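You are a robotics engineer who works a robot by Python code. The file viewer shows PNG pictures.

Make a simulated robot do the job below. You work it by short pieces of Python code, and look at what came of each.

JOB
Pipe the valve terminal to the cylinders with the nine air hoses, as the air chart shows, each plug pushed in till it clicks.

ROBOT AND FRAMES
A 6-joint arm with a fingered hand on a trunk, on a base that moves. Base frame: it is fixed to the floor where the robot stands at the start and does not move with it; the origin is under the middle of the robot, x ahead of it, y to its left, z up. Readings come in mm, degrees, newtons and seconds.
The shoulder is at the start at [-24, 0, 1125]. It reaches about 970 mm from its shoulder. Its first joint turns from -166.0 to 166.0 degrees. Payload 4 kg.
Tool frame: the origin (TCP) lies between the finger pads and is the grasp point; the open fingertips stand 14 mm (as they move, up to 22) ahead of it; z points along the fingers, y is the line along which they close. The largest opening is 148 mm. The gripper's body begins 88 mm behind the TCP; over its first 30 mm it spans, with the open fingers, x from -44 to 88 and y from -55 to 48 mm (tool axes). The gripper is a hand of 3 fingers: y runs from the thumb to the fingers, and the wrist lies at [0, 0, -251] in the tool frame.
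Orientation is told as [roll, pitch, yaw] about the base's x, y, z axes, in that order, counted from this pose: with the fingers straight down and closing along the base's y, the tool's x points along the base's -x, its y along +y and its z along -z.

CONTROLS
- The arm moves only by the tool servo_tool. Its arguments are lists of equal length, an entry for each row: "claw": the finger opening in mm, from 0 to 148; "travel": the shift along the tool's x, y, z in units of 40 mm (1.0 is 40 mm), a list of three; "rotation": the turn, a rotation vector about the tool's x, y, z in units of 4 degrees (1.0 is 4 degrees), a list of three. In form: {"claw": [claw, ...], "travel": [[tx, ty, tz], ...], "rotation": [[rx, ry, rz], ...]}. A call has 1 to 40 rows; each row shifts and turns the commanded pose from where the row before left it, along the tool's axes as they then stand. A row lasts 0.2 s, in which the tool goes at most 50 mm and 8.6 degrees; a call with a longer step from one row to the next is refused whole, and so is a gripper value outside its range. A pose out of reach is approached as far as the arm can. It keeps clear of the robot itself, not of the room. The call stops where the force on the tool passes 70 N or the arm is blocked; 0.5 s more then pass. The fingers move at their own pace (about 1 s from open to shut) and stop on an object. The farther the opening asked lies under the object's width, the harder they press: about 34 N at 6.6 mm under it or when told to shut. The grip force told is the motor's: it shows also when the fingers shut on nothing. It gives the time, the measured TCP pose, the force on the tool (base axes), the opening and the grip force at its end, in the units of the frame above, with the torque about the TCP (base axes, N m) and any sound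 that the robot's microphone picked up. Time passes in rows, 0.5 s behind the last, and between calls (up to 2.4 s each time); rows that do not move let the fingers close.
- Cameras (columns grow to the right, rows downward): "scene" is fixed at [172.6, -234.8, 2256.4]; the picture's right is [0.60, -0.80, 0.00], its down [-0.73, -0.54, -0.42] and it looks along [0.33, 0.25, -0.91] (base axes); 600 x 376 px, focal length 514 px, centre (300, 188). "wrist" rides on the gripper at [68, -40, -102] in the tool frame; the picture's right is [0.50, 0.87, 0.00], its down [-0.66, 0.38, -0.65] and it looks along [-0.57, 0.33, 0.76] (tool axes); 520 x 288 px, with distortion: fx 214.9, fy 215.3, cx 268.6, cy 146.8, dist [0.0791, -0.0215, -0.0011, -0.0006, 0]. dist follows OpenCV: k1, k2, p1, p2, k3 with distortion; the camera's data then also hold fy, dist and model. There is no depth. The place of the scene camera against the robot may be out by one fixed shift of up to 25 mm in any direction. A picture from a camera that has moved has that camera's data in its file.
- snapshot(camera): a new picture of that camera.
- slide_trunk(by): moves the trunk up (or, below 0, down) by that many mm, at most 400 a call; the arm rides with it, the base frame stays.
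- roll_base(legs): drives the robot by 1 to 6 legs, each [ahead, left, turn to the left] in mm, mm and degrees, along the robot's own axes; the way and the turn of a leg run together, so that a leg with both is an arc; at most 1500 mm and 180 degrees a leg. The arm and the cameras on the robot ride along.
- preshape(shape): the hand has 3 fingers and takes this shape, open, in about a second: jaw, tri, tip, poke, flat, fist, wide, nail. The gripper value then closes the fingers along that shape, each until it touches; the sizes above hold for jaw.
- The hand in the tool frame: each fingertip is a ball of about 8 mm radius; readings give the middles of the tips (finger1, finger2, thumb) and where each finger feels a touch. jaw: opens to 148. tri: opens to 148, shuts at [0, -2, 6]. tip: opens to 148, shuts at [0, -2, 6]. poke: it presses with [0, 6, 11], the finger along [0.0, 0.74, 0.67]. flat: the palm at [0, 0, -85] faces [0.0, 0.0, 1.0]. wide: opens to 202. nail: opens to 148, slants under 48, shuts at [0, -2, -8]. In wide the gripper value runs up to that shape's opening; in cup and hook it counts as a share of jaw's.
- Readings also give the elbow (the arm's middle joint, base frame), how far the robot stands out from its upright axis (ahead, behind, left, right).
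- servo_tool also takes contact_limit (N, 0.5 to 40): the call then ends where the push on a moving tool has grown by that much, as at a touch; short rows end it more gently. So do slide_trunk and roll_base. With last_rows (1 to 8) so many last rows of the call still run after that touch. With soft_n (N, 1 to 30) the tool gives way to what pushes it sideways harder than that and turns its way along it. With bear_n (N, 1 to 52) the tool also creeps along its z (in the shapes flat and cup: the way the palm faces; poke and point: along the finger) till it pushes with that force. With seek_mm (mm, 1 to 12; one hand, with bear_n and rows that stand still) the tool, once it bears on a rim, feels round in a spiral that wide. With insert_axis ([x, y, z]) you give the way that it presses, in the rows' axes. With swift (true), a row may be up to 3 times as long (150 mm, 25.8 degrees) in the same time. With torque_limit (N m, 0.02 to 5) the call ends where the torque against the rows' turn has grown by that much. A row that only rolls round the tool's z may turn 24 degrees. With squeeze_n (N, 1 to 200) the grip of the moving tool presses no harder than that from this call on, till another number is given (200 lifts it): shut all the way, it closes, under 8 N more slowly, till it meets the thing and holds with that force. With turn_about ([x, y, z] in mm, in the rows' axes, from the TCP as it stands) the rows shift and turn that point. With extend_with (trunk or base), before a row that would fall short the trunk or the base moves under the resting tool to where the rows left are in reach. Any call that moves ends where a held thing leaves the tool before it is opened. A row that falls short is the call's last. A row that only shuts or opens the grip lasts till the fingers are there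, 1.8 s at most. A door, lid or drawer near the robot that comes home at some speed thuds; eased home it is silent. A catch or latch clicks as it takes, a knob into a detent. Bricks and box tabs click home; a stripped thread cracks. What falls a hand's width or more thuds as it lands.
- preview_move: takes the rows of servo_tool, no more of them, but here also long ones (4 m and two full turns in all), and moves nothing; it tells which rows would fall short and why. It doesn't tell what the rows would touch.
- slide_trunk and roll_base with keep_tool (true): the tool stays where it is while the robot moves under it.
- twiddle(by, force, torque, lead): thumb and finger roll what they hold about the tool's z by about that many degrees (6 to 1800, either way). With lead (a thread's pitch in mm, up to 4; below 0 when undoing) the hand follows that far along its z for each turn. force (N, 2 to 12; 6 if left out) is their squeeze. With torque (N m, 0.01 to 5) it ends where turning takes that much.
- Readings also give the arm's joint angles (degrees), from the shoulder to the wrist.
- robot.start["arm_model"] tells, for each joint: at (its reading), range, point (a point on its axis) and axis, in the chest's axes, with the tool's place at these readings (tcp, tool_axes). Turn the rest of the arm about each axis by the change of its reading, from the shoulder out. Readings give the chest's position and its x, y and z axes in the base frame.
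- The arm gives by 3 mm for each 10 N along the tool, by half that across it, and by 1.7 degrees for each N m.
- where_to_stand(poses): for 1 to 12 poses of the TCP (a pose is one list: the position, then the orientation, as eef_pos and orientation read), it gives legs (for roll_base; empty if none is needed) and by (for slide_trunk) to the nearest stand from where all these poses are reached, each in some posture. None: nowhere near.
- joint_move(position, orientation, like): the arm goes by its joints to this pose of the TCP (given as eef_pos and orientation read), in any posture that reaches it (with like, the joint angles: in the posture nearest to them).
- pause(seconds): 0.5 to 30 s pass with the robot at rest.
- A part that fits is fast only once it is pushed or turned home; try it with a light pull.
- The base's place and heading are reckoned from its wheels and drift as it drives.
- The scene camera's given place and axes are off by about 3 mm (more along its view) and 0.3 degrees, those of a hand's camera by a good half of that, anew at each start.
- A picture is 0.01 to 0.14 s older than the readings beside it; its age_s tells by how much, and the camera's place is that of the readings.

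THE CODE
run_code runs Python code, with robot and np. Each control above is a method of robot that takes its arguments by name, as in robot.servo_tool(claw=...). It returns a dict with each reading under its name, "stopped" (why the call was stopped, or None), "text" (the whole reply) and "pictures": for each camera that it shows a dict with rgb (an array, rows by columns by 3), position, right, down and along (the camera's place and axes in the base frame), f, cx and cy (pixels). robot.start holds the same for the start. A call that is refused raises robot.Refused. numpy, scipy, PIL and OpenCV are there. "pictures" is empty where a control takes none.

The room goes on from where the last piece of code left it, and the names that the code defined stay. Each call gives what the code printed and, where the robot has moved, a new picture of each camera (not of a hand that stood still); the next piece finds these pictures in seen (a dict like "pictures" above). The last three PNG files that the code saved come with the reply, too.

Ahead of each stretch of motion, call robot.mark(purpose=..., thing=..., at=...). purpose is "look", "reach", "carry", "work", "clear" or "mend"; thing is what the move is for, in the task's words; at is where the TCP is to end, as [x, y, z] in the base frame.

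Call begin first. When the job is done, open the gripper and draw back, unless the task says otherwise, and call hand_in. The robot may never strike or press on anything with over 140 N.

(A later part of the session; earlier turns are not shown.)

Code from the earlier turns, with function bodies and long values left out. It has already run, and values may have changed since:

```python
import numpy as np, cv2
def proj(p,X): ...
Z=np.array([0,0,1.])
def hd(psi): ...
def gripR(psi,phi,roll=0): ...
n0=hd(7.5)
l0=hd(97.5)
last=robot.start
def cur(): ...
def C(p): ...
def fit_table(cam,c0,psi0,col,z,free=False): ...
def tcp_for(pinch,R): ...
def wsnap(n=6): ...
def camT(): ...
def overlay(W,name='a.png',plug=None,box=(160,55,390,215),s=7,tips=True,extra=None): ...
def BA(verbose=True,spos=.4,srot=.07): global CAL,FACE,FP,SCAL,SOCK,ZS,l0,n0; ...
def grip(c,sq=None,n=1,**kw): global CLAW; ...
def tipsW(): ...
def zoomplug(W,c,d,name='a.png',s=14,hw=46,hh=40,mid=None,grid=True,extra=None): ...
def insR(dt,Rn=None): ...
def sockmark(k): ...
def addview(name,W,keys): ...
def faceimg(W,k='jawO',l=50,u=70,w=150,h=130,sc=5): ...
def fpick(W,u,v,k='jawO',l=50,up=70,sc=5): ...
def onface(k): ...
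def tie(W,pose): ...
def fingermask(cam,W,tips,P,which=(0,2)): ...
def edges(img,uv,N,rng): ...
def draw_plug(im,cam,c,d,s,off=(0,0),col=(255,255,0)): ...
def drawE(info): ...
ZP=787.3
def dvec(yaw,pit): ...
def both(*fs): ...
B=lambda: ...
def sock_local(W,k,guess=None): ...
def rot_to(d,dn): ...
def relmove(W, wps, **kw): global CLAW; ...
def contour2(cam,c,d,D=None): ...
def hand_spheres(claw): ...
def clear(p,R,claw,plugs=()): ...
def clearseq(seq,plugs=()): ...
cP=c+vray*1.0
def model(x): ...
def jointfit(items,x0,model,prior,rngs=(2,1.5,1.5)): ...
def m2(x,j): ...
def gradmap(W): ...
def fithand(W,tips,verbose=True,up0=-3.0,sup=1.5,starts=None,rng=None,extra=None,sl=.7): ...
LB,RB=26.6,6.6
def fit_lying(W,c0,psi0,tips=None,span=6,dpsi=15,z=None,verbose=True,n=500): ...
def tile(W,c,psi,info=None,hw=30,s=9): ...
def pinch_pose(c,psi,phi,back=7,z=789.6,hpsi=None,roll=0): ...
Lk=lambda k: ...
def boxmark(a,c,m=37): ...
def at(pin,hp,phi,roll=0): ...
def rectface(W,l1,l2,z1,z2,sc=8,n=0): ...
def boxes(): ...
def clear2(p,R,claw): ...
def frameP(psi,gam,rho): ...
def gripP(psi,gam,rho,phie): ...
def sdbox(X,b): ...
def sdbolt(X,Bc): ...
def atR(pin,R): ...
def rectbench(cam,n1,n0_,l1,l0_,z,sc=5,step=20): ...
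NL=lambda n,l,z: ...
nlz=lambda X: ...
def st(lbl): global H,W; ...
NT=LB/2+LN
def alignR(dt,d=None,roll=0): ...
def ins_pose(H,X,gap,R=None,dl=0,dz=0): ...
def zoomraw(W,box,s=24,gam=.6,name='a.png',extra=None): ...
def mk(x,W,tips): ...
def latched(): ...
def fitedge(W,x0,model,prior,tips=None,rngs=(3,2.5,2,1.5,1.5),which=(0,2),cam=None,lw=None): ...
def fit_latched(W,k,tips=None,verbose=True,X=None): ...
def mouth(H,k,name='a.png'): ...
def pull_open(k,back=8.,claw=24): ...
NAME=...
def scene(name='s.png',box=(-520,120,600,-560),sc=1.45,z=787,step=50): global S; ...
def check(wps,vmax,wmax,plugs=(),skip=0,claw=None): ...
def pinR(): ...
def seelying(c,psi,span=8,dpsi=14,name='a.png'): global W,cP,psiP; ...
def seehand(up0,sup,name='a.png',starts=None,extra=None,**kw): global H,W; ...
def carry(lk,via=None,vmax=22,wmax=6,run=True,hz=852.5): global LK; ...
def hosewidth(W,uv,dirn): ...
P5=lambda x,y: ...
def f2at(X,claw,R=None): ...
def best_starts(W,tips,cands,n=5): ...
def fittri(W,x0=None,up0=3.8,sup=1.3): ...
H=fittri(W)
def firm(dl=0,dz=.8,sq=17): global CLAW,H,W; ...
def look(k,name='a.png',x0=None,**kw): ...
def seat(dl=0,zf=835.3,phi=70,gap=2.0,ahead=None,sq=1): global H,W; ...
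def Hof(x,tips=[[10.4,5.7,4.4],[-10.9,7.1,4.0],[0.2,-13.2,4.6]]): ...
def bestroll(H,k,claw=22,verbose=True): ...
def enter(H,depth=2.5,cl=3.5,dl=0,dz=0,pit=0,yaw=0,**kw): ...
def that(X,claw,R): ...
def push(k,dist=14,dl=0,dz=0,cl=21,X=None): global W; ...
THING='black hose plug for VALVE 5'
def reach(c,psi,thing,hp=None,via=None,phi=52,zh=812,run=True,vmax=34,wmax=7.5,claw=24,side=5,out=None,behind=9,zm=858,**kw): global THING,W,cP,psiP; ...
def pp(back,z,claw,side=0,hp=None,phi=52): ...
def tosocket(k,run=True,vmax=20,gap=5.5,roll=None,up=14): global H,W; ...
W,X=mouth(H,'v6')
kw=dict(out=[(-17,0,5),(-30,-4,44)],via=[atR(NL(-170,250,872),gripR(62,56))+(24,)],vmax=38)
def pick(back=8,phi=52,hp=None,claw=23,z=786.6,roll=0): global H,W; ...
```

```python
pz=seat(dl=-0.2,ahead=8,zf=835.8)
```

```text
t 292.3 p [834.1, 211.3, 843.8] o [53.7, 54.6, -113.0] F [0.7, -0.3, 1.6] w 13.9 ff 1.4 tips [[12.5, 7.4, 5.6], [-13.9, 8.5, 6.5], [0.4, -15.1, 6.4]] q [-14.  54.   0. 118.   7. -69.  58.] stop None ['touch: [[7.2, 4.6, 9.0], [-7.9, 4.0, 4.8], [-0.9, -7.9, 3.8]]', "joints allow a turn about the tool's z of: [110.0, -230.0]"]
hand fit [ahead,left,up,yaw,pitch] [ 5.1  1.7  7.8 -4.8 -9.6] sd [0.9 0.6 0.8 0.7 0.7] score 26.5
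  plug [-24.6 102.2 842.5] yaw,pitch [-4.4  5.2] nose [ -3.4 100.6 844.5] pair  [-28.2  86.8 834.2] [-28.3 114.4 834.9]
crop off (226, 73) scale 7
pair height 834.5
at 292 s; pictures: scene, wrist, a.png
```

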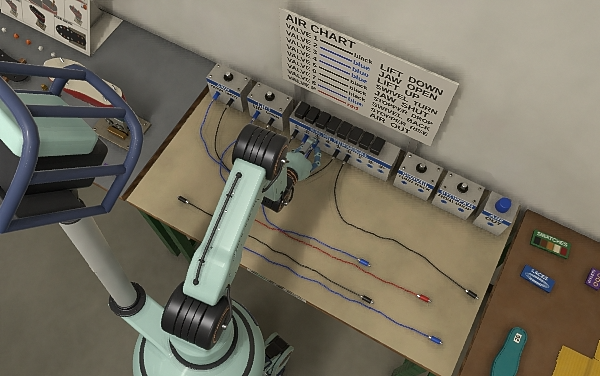

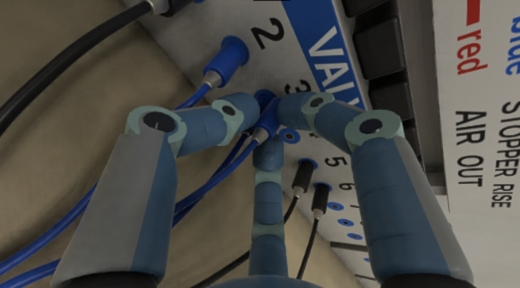

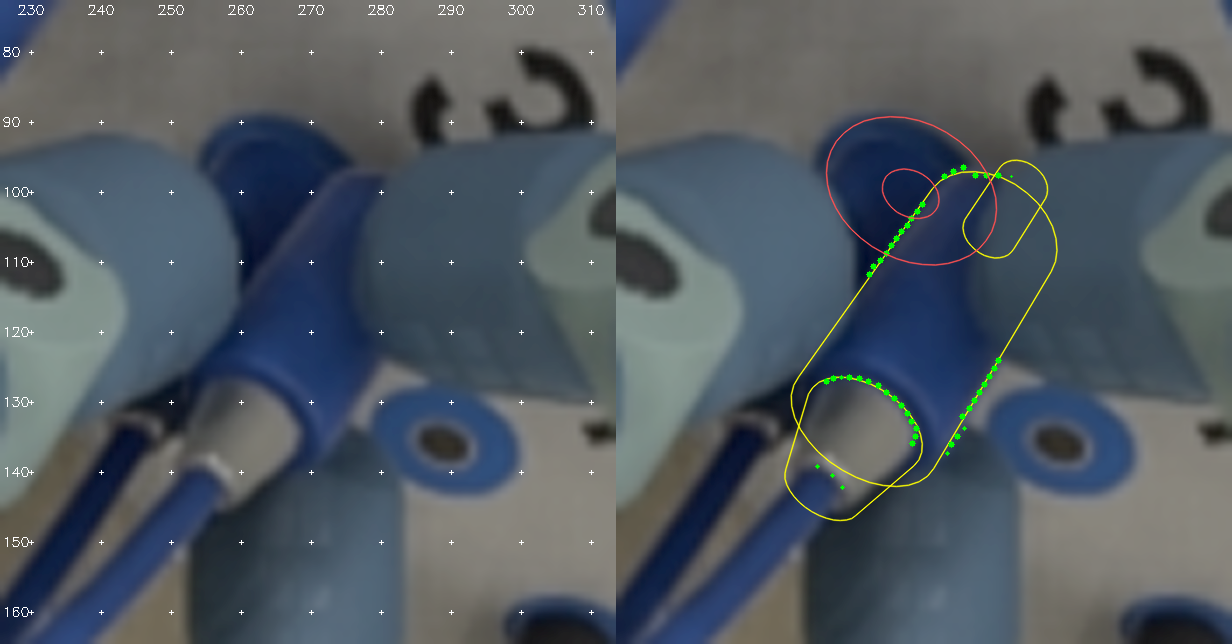

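```python
firm(dz=1.8)
for dy in (0,-2.5):
  x=H['x'].copy(); x[3]+=dy; Hh=Hof(x,last['fingertips'])
  for roll in (-50,-45,-40,-35,-30,-20,20,30,35,40,45,50):
    R=alignR(Hh['dt'],roll=roll); P,_=ins_pose(Hh,SOCK['v4'],-8.5,R)
    c=clear(P,R,21,[(SOCK['v3']-n0*LB/2,n0),(SOCK['v5']-n0*LB/2,n0)])
    print(dy,roll,{k:(float(v[0]),v[1]) for k,v in c.items()})
```

```text
t 292.9 p [834.3, 212.5, 844.6] o [53.7, 54.6, -113.1] F [-0.2, 0.3, -0.2] w 15.8 ff 12.1 tips [[10.5, 4.9, 4.0], [-11.6, 7.2, 4.5], [-0.3, -12.9, 4.1]] q [-14.  53.   0. 118.   7. -69.  58.] stop None ['touch: [[5.4, 3.3, 6.5], [-6.6, 4.6, 4.5], [-0.8, -7.9, 2.7]]', "joints allow a turn about the tool's z of: [110.0, -230.0]"]
hand fit [ahead,left,up,yaw,pitch] [  8.2   0.    3.8  -1.4 -12.2] sd [0.6 0.4 0.5 0.5 0.6] score 27.1
crop off (225, 73) scale 7
0 -50 {'table': (3.2, 'th3'), 'box': (1.1, 'f10'), 'p0': (6.5, 'f11'), 'p1': (6.5, 'f21')}
0 -45 {'table': (5.5, 'th3'), 'box': (1.1, 'f10'), 'p0': (9.0, 'f11'), 'p1': (5.0, 'f21')}
0 -40 {'table': (8.1, 'th3'), 'box': (1.1, 'f10'), 'p0': (11.3, 'f11'), 'p1': (3.6, 'f21')}
0 -35 {'table': (10.9, 'th3'), 'box': (1.1, 'f10'), 'p0': (12.8, 'th1'), 'p1': (2.4, 'f21')}
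0 -30 {'table': (13.9, 'th3'), 'box': (1.1, 'f10'), 'p0': (10.7, 'th1'), 'p1': (1.5, 'f21')}
0 -20 {'table': (20.5, 'th3'), 'box': (1.1, 'f10'), 'p0': (6.7, 'th1'), 'p1': (-0.4, 'f21')}
0 20 {'table': (20.0, 'f23'), 'box': (1.1, 'f10'), 'p0': (-0.2, 'th1'), 'p1': (6.3, 'f21')}
0 30 {'table': (13.2, 'f23'), 'box': (1.1, 'f10'), 'p0': (1.4, 'th1'), 'p1': (10.4, 'f21')}
0 35 {'table': (10.0, 'f23'), 'box': (1.1, 'f10'), 'p0': (2.4, 'th1'), 'p1': (12.5, 'f21')}
0 40 {'table': (7.1, 'f23'), 'box': (1.1, 'f10'), 'p0': (3.6, 'th1'), 'p1': (12.5, 'f11')}
0 45 {'table': (4.4, 'f23'), 'box': (1.1, 'f10'), 'p0': (4.9, 'th1'), 'p1': (10.1, 'f11')}
0 50 {'table': (2.0, 'f23'), 'box': (1.1, 'f10'), 'p0': (6.3, 'th1'), 'p1': (7.5, 'f11')}
-2.5 -50 {'table': (4.9, 'th3'), 'box': (1.2, 'f10'), 'p0': (6.4, 'f11'), 'p1': (6.4, 'f21')}
-2.5 -45 {'table': (7.1, 'th3'), 'box': (1.2, 'f10'), 'p0': (8.8, 'f11'), 'p1': (4.8, 'f21')}
-2.5 -40 {'table': (9.5, 'th3'), 'box': (1.2, 'f10'), 'p0': (11.1, 'f11'), 'p1': (3.4, 'f21')}
-2.5 -35 {'table': (12.2, 'th3'), 'box': (1.2, 'f10'), 'p0': (13.1, 'f11'), 'p1': (2.1, 'f21')}
-2.5 -30 {'table': (15.0, 'th3'), 'box': (1.2, 'f10'), 'p0': (11.3, 'th1'), 'p1': (1.1, 'f21')}
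-2.5 -20 {'table': (21.2, 'th3'), 'box': (1.2, 'f10'), 'p0': (7.5, 'th1'), 'p1': (-1.4, 'f21')}
-2.5 20 {'table': (19.2, 'f23'), 'box': (1.2, 'f10'), 'p0': (0.6, 'th1'), 'p1': (5.5, 'f22')}
-2.5 30 {'table': (12.1, 'f23'), 'box': (1.2, 'f10'), 'p0': (1.9, 'th1'), 'p1': (9.8, 'f22')}
-2.5 35 {'table': (8.8, 'f23'), 'box': (1.2, 'f10'), 'p0': (2.7, 'th1'), 'p1': (12.1, 'f22')}
-2.5 40 {'table': (5.8, 'f23'), 'box': (1.2, 'f10'), 'p0': (3.7, 'th1'), 'p1': (12.7, 'f11')}
-2.5 45 {'table': (2.9, 'f23'), 'box': (1.2, 'f10'), 'p0': (5.0, 'th1'), 'p1': (10.2, 'f11')}
-2.5 50 {'table': (0.4, 'f23'), 'box': (1.2, 'f10'), 'p0': (6.3, 'th1'), 'p1': (7.5, 'f11')}
at 293 s; pictures: scene, wrist, b.png
```

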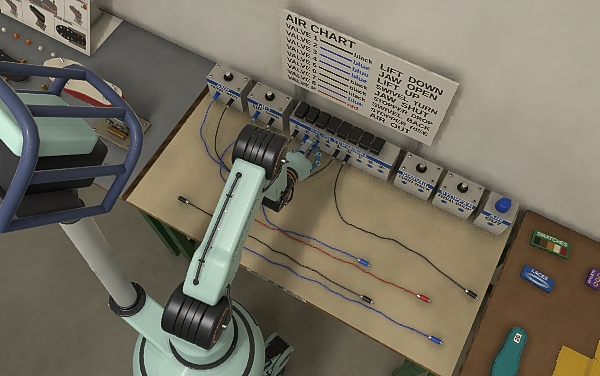

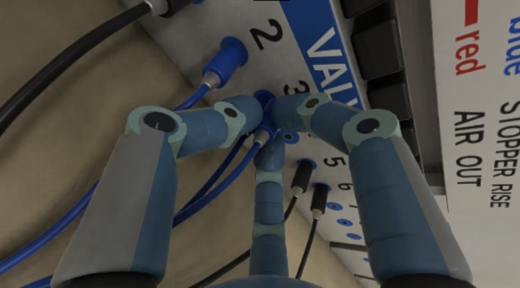

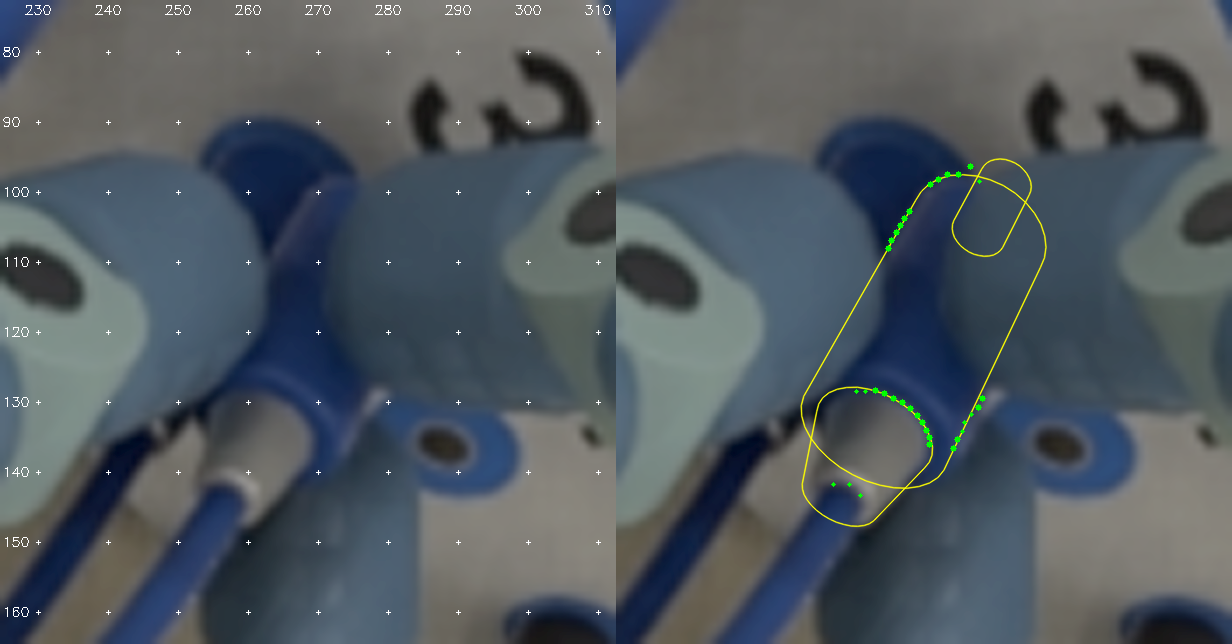

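```python
for up in (14,17,20):
    if tosocket('v4',roll=-38,vmax=12,up=up,run=False): tosocket('v4',roll=-38,vmax=12,up=up); break
```

```text
path rows 10 ikerr 0.0 j5max -68 dq 6 q end [-17.  56. 115.  24. -71.  17.] box (16.9, 'f10', 8) table (11.6, 'th3', 8) plugs (2.8, 'th0', 2) OK
path rows 10 ikerr 0.0 j5max -68 dq 6 q end [-17.  56. 115.  24. -71.  17.] box (16.9, 'f10', 8) table (11.6, 'th3', 8) plugs (2.8, 'th0', 2) OK
t 295.3 p [833.0, 175.5, 833.2] o [70.7, 18.4, -102.4] F [0.0, 0.3, 0.9] w 14.2 ff 11.7 tips [[9.9, 4.2, 5.3], [-11.6, 7.2, 4.5], [0.5, -12.8, 4.7]] q [-17.  56.   0. 116.  24. -72.  17.] stop None ['touch: [[4.7, 2.9, 5.7], [-6.7, 3.4, 4.3], [-0.9, -8.0, 3.8]]', "joints allow a turn about the tool's z of: [150.0, -190.0]"]
  err [-0.9 -1.   0.4] [-0.1 -0.3 -0.1] rows 10
hand fit [ahead,left,up,yaw,pitch] [10.5  0.1  5.2  2.2 -9.5] sd [0.7 0.5 0.6 0.6 0.6] score 23.9
crop off (238, 64) scale 9
socket local off [-0.5  0.4 -0.4] 32 | nose - socket [-4.8  2.3  2.5] yaw,pitch [4.4 0.2]
at 295 s; pictures: scene, wrist, a.png
```

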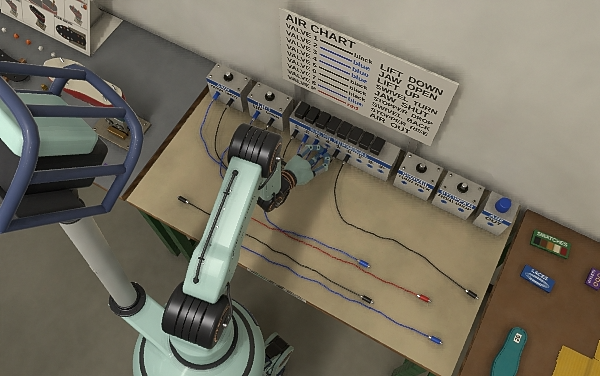

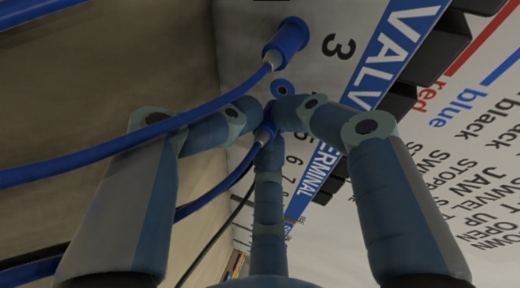

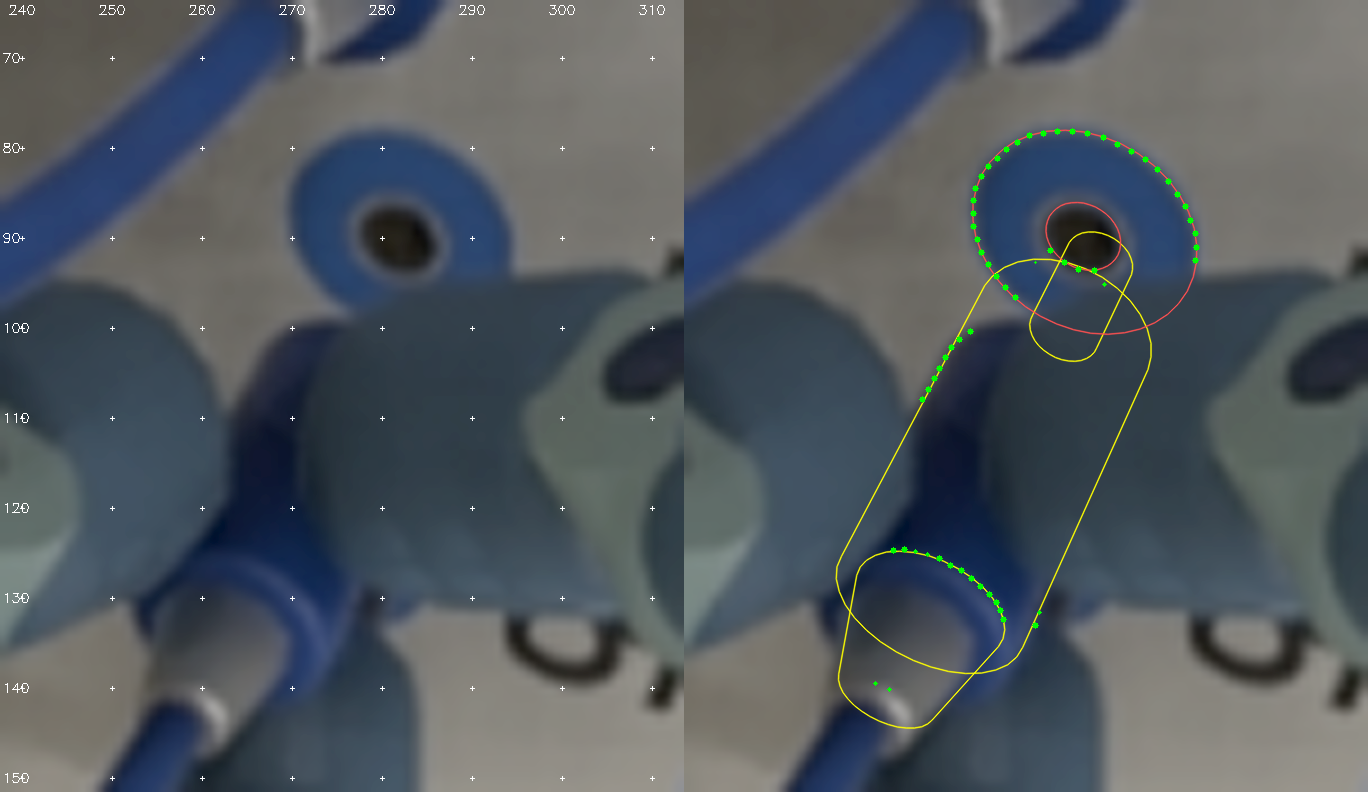

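```python
def look(k,name='a.png',x0=None,starts=None,**kw):
    W=wsnap(10); H=fittri(W,x0) if starts is None else fithand(W,last['fingertips'],up0=3.8,sup=1.3,starts=[np.array(s,float) for s in starts],sl=.5)
    X,n,inf=sock_local(W,k); H['X']=X; SOCK['_']=X
    zoomplug(W,H['c'],H['d'],name,s=9,hw=38,hh=44,mid=proj(C(W),H['c']+H['d']*6),extra=both(sockmark('_'),drawE(H['info']),drawE(inf))); del SOCK['_']
    H['rel']=(H['c']+H['d']*NT-X)@B(); db=H['d']@B()
    print('socket local off',(X-SOCK[k])@B(),n,'| nose - socket',H['rel'],'yaw,pitch',np.degrees([np.arctan2(db[1],db[0]),np.arcsin(db[2])]))
    return H
H=look('v4',starts=[[8.2,0,3.8,-4,-13],[7.8,0,3.6,-5,-14],[8,0,3.8,-3,-15]]); W=H['W']
```

```text
hand fit [ahead,left,up,yaw,pitch] [  5.6   0.2   5.1  -3.2 -16.1] sd [0.8 0.5 0.5 0.5 0.5] score 23.4
crop off (234, 71) scale 9
socket local off [-0.5  0.4 -0.4] 32 | nose - socket [-9.2 -2.   1.4] yaw,pitch [-3.8 -1.8]
at 295 s; pictures: a.png
```

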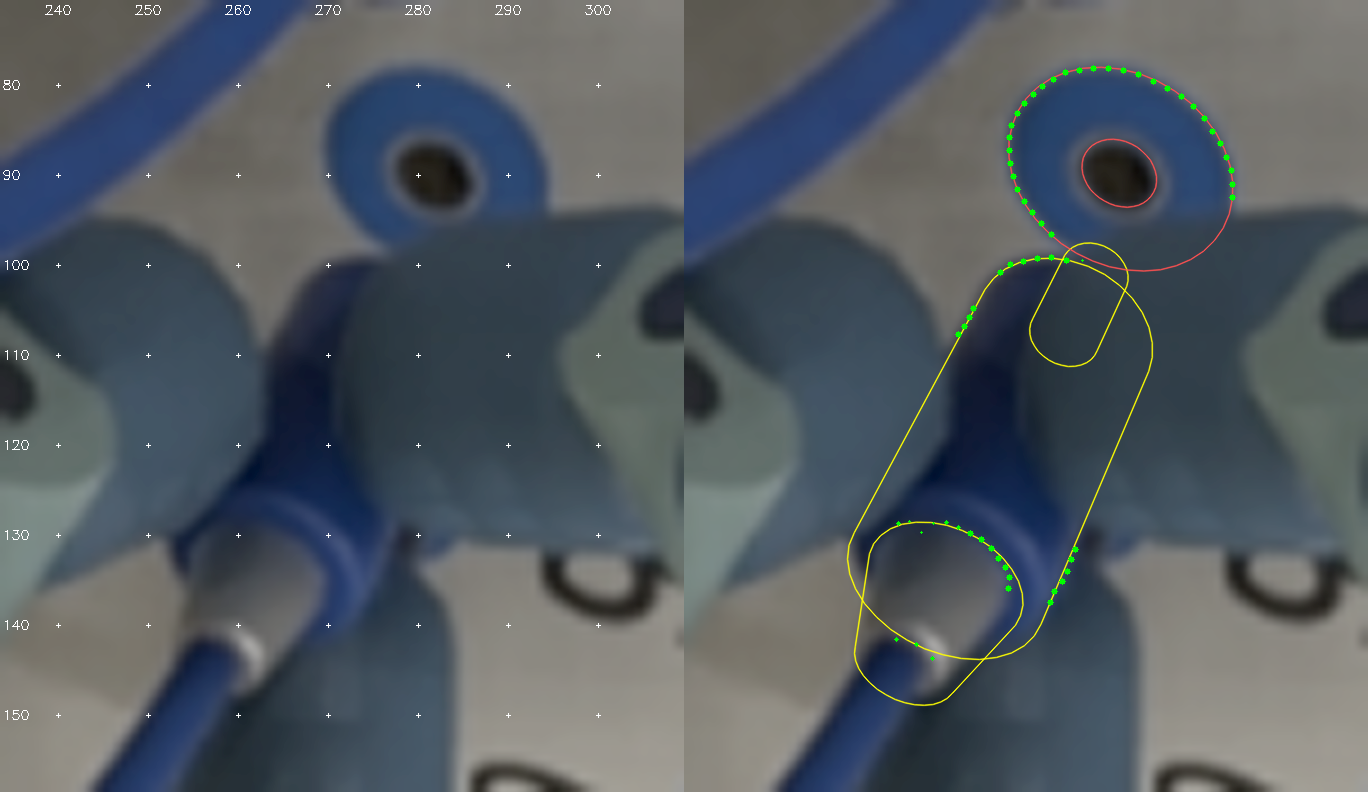

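```python
enter(H,pit=0,yaw=-1.5,dl=.4); W,X=mouth(H,'v4')
```

```text
t 297.2 p [840.7, 178.0, 831.4] o [72.4, 19.2, -99.5] F [-0.2, 1.0, 0.4] w 14.1 ff 15.9 tips [[9.7, 5.2, 4.7], [-11.7, 7.1, 4.8], [0.2, -12.2, 5.4]] q [-16.  58.   0. 114.  20. -74.  18.] stop stopped in row 6: the force on the tool changed by as much as was asked; the commanded pose now lies on the row's line, as far along as the tool got ['touch: [[4.6, 3.4, 7.3], [-7.5, 4.1, 4.1], [-0.2, -8.7, 3.4]]', "joints allow a turn about the tool's z of: [150.0, -190.0]", "stopped in row 6: the force on the tool changed by as much as was asked; the commanded pose now lies on the row's line, as far along as the tool got"]
nose-socket (grip assumed unchanged) [0.1 0.1 0. ] 20
at 297 s; pictures: scene, wrist, a.png
```

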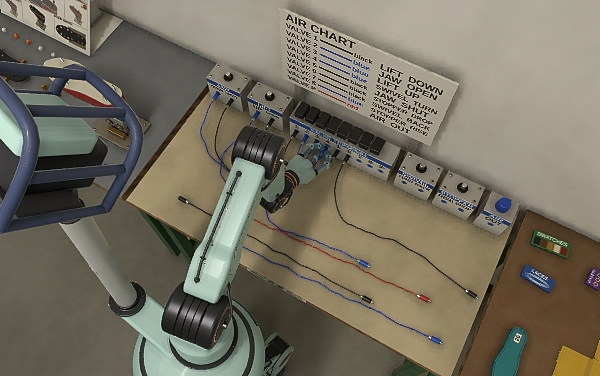

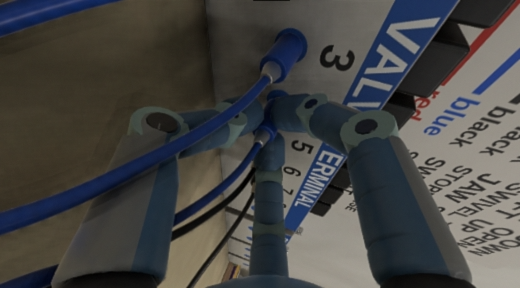

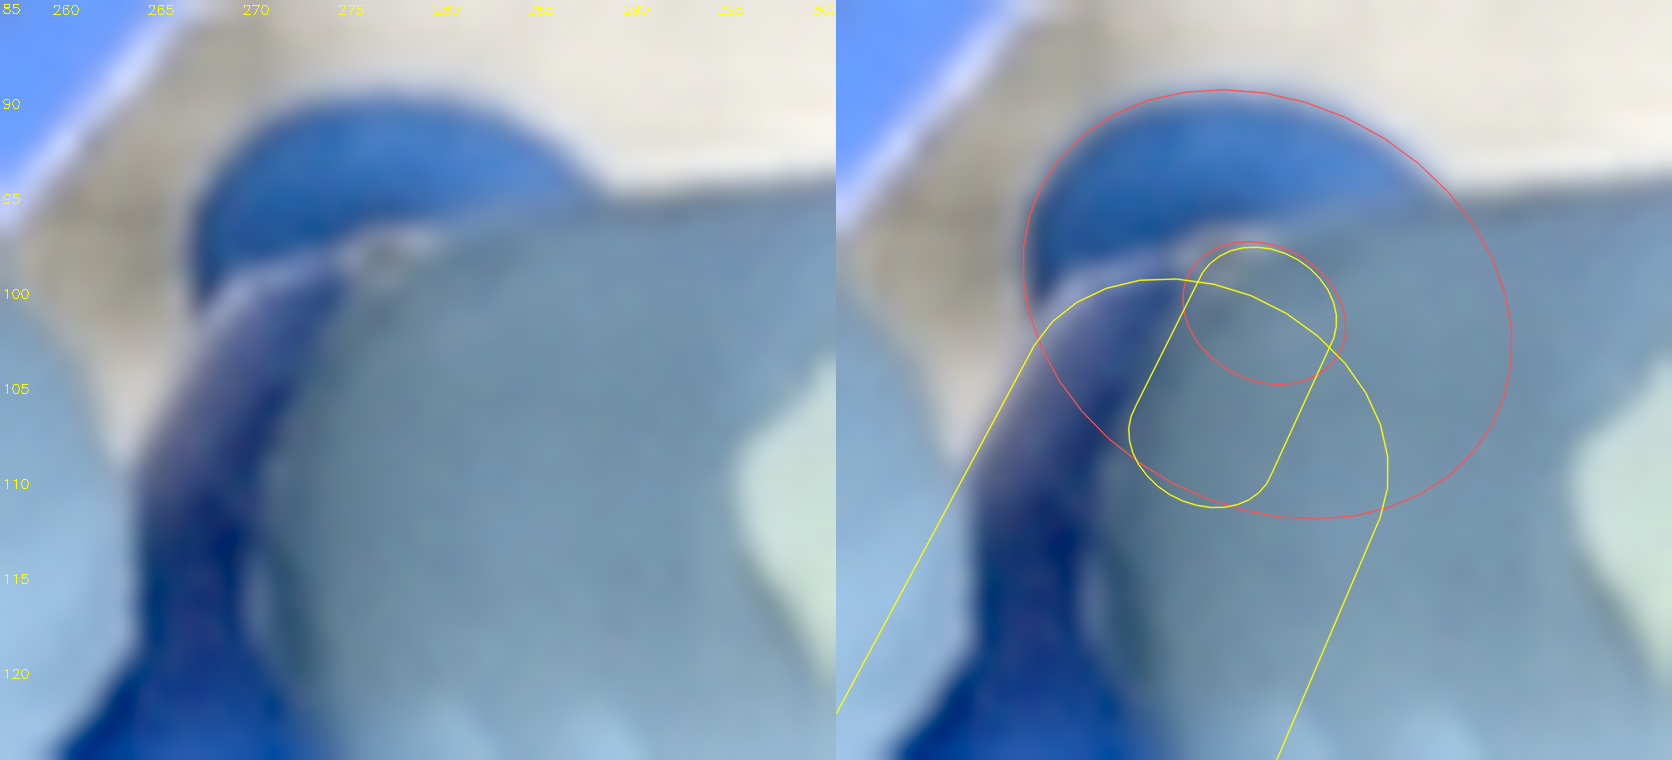

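```python
def push(k,dist=14,dl=0,dz=0,cl=21,X=None,claw=24):
    global W
    p,R=cur(); robot.mark(purpose='work',thing='press the plug home in '+NAME[k],at=[float(x) for x in p+n0*8])
    relmove(dict(pose=(p,R)),[(p+n0*dist+l0*dl+Z*dz,R)],vmax=3,wmax=4,contact_limit=cl)
    snapd='snap' in last['text'] or 'click' in last['text']; print('advanced',(cur()[0]-p)@B(),'snap',snapd)
    if X is not None: SOCK[k]=.5*(SOCK[k]+X)
    if snapd:
        f=-np.array(last['contact_force'])@n0; return pull_open(k,back=max(4,f*.42+4.4),claw=claw)
    return False
if push('v4',X=X,claw=21): scene()
```

```text
t 298.9 p [848.6, 178.8, 832.5] o [72.4, 19.0, -99.5] F [-11.9, -0.3, 1.1] w 14.6 ff 17.3 tips [[8.6, 3.6, 3.8], [-12.7, 7.4, 5.0], [-0.6, -12.1, 5.0]] q [-16.  58.   0. 112.  20. -72.  17.] stop None ['touch: [[4.8, 2.5, 6.7], [-8.7, 3.7, 4.0], [-0.4, -7.5, 4.1]]', "joints allow a turn about the tool's z of: [150.0, -190.0]", 'heard: snap']
advanced [ 7.9 -0.2  1.1] snap True
t 300.2 p [847.5, 179.5, 831.4] o [72.5, 19.1, -99.5] F [2.1, 1.3, 2.2] w 13.6 ff 17.4 tips [[10.2, 5.1, 4.8], [-10.9, 7.0, 5.3], [0.9, -13.2, 5.2]] q [-16.  58.   0. 113.  20. -73.  17.] stop None ['touch: [[4.9, 2.5, 7.1], [-7.2, 4.4, 5.5], [-1.0, -7.1, 3.1]]', "joints allow a turn about the tool's z of: [150.0, -190.0]"]
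pull 2.3 N, moved -1.0
t 301.3 p [846.4, 179.5, 831.6] o [72.3, 19.1, -99.6] F [-0.3, 0.0, -0.5] w 20.2 ff 0.1 tips [[15.7, 10.3, 6.3], [-16.5, 8.7, 6.4], [0.1, -19.0, 5.7]] q [-16.  58.   0. 113.  20. -72.  17.] stop None ['mean force: [0.95, -0.19, 1.17]', "joints allow a turn about the tool's z of: [150.0, -190.0]"]
at 301 s; pictures: scene, wrist, s.png
```

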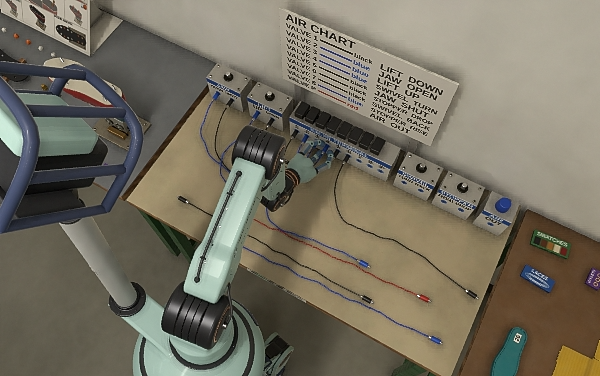

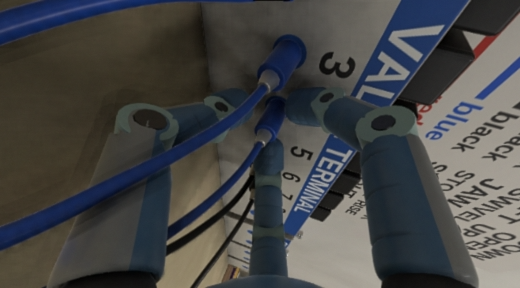

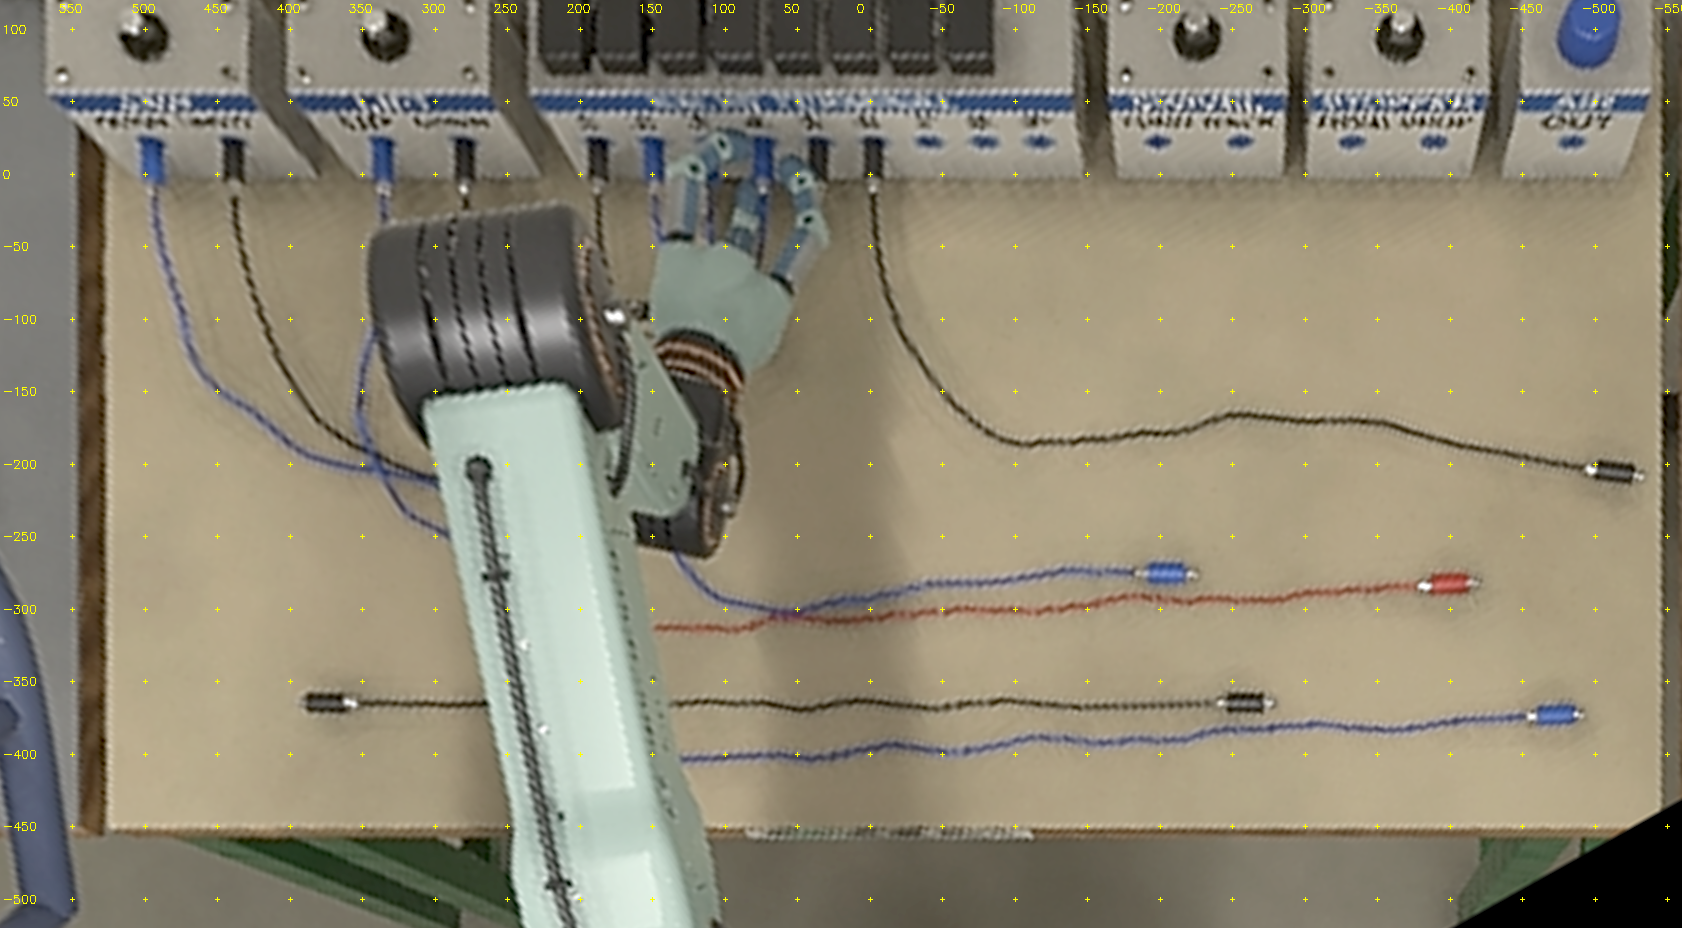

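```python
kw=dict(out=[(-18,2,3),(-27,13,24),(-38,15,50)],via=[atR(NL(-215,165,872),gripR(66,56))+(24,)],vmax=30,claw=22)
if reach(NL(-316,234,ZP),99,'red hose plug for VALVE P',run=False,**kw): reach(NL(-316,234,ZP),99,'red hose plug for VALVE P',**kw); scene()
```

```text
path rows 18 ikerr 0.0 j5max -51 dq 11 q end [ -4.  45. 130. -93. -51.  57.] box (18.5, 'f10', 0) table (8.2, 'th3', 0) plugs (2.2, 'f20', 0) OK
path rows 18 ikerr 0.0 j5max -51 dq 11 q end [ -4.  45. 130. -93. -51.  57.] box (18.5, 'f10', 0) table (8.2, 'th3', 0) plugs (2.2, 'f20', 0) OK
t 305.5 p [530.5, 295.5, 819.3] o [32.6, 43.0, -37.6] F [0.0, -1.0, -0.4] w 22.4 ff 0.1 tips [[16.9, 10.6, 6.1], [-16.8, 9.9, 5.5], [0.1, -19.0, 5.7]] q [ -4.  45.   0. 130. -93. -51.  57.] stop None ["joints allow a turn about the tool's z of: [110.0, -230.0]"]
  err [-0.4 -0.9 -1.5] [-0.  -0.   0.3] rows 18
lying [533.7 303.9 101.4] sd [0.1 0.1 0.5] score 39.1 from face 317.6
nlz [-317.6  231.9  787.3] diff to guess [-1.6 -2.1  0. ] 2.4
at 305 s; pictures: scene, wrist, a.png, s.png
```

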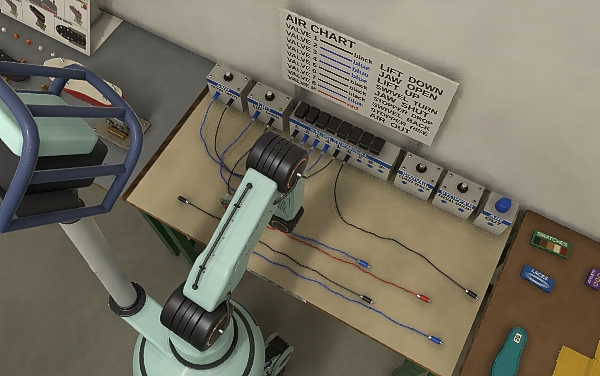

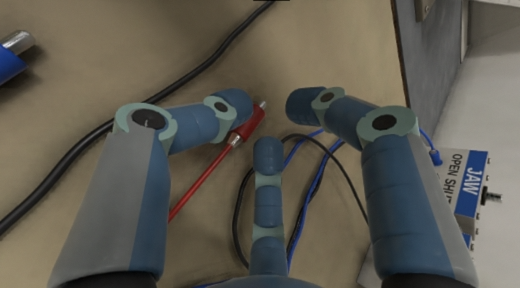

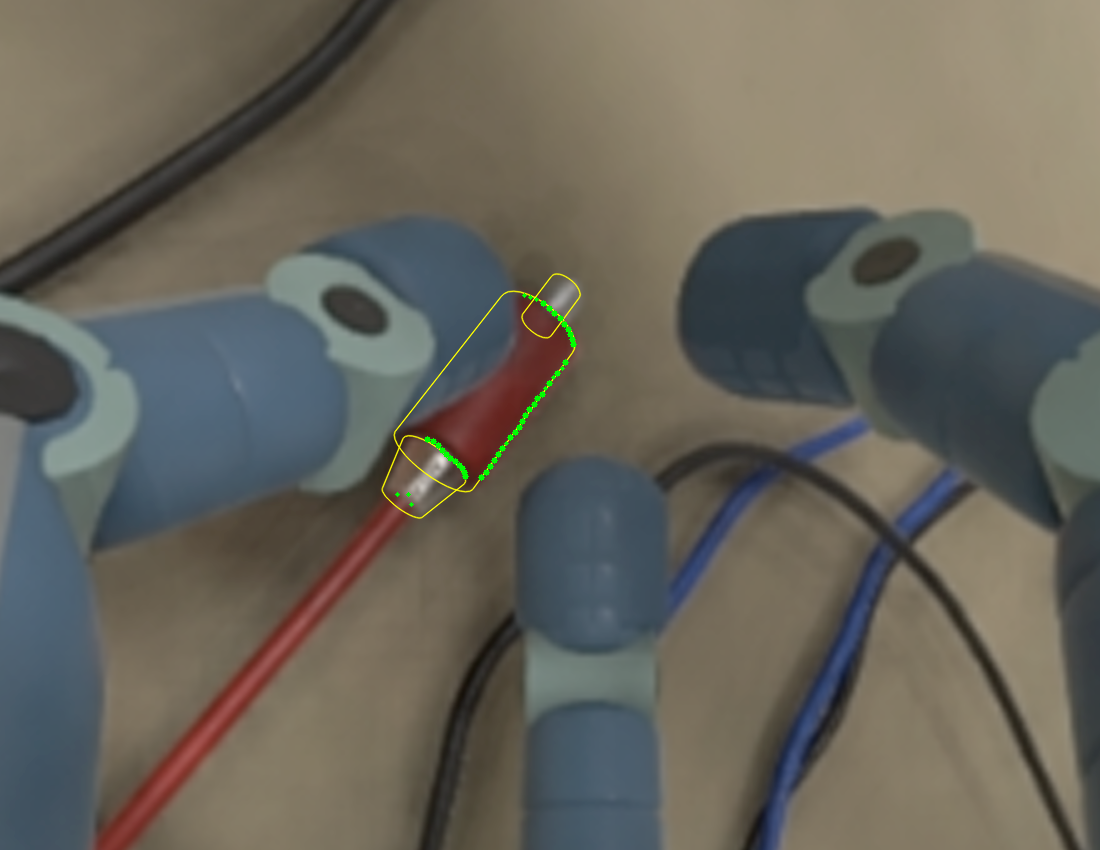

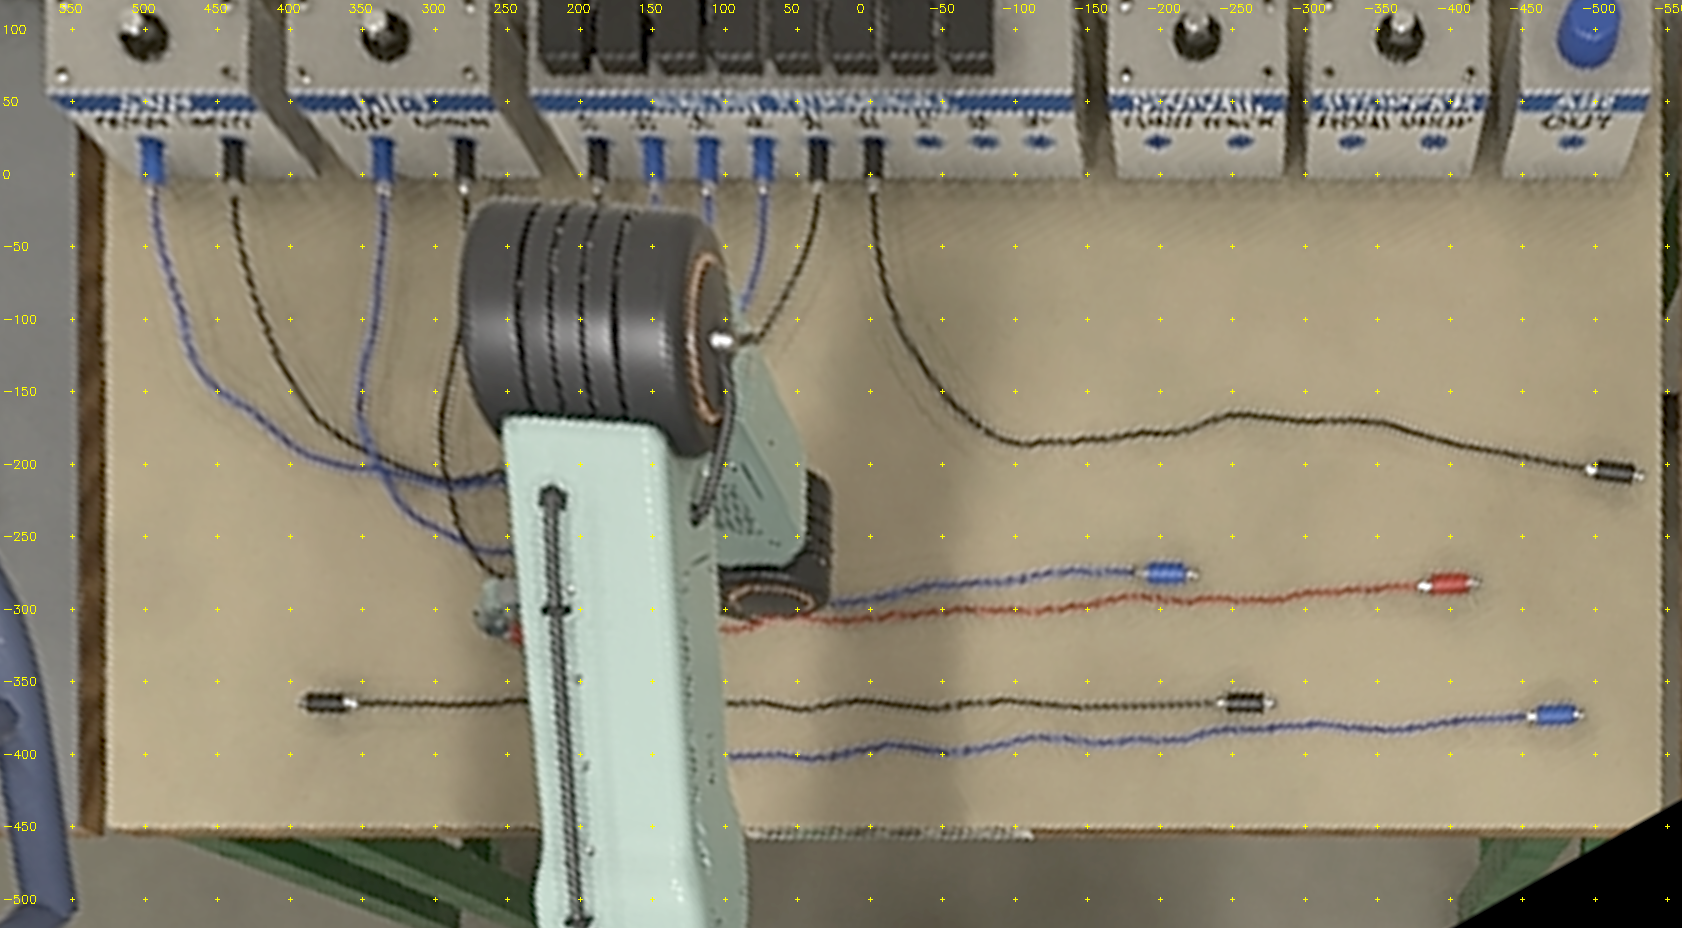

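```python
pick(back=8.2,claw=22)
```

```text
box (np.float64(248.1), 'wrist') plugs (np.float64(224.9), 'f23')
t 306.6 p [534.5, 296.3, 800.0] o [32.6, 43.0, -35.9] F [-1.1, -0.2, 5.3] w 22.5 ff 0.1 tips [[16.9, 10.6, 6.1], [-15.6, 9.6, 5.9], [0.1, -18.5, 5.0]] q [ -4.  49.   0. 126. -95. -51.  56.] stop None ['touch: [-, -, [-5.2, -20.6, 14.8]]', "joints allow a turn about the tool's z of: [110.0, -230.0]"]
t 307.4 p [534.4, 297.2, 798.5] o [32.5, 42.9, -35.9] F [0.5, 0.6, 0.0] w 21.6 ff 2.7 tips [[12.1, 7.0, 3.1], [-12.2, 8.1, 4.2], [0.0, -15.2, 4.7]] q [ -4.  49.   0. 126. -95. -51.  56.] stop None ['mean force: [-0.3, -0.16, 2.88]', 'touch: [-, [-10.1, 1.9, 5.3], [-4.5, -11.5, 4.8]]', "joints allow a turn about the tool's z of: [110.0, -230.0]"]
hand fit [ahead,left,up,yaw,pitch] [10.   0.  -3.8 -1.2  2.7] sd [0.5 0.6 0.9 0.8 0.9] score 30.0
  plug [-318.2  233.7  786. ] yaw,pitch [92.3 -0.4] nose [-319.1  255.   785.9] pair  [-304.6  225.3  790.8] [-330.8  223.4  789.6]
crop off (219, 72) scale 7
at 307 s; pictures: scene, wrist, a.png
```

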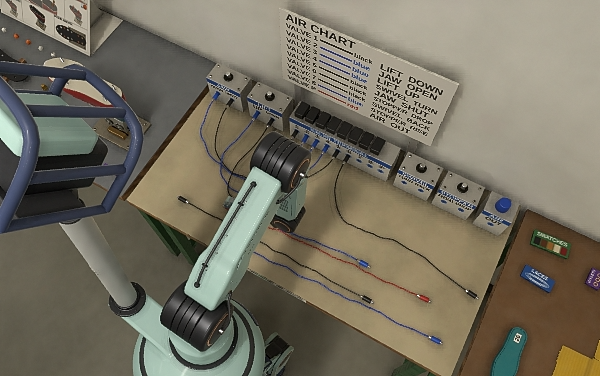

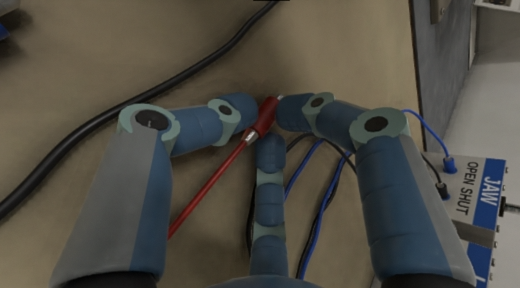

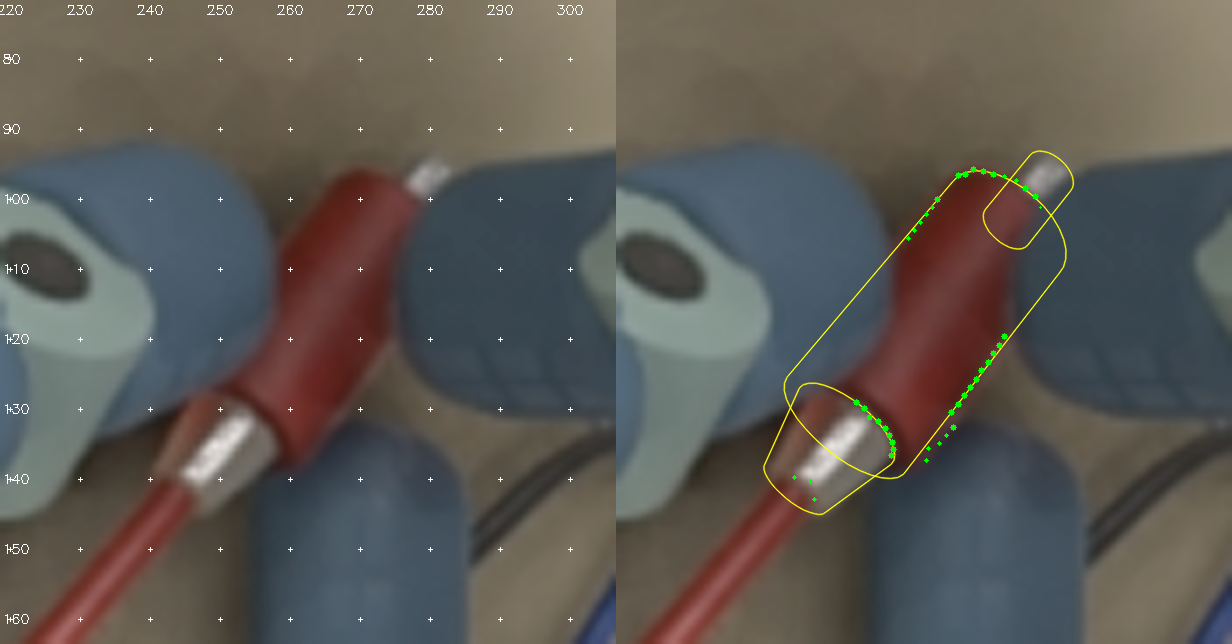

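```python
p,R=cur(); relmove(dict(pose=(p,R)),[(p-Z*2.6+hd(psiP)*.6,R)],vmax=3,wmax=4); seehand(-2.4,1.2)
```

```text
t 308.1 p [535.0, 296.9, 797.3] o [32.5, 42.9, -35.9] F [-1.2, -3.5, 7.3] w 20.3 ff 3.8 tips [[12.1, 7.0, 3.1], [-11.7, 9.6, 5.7], [0.4, -15.4, 4.6]] q [ -4.  49.   0. 126. -95. -51.  56.] stop None ['touch: [-, [-10.7, 1.5, 6.1], [-4.0, -13.3, 10.9]]', "joints allow a turn about the tool's z of: [110.0, -220.0]"]
hand fit [ahead,left,up,yaw,pitch] [ 9.1 -0.4 -3.5 -0.5  3.6] sd [0.5 0.6 0.8 0.8 0.9] score 32.0
  plug [-317.5  234.   786. ] yaw,pitch [93.1  0.4] nose [-318.6  255.3  786.2] pair  [-303.1  226.9  789.6] [-330.6  223.1  788.7]
crop off (221, 72) scale 7
at 308 s; pictures: scene, wrist, a.png
```

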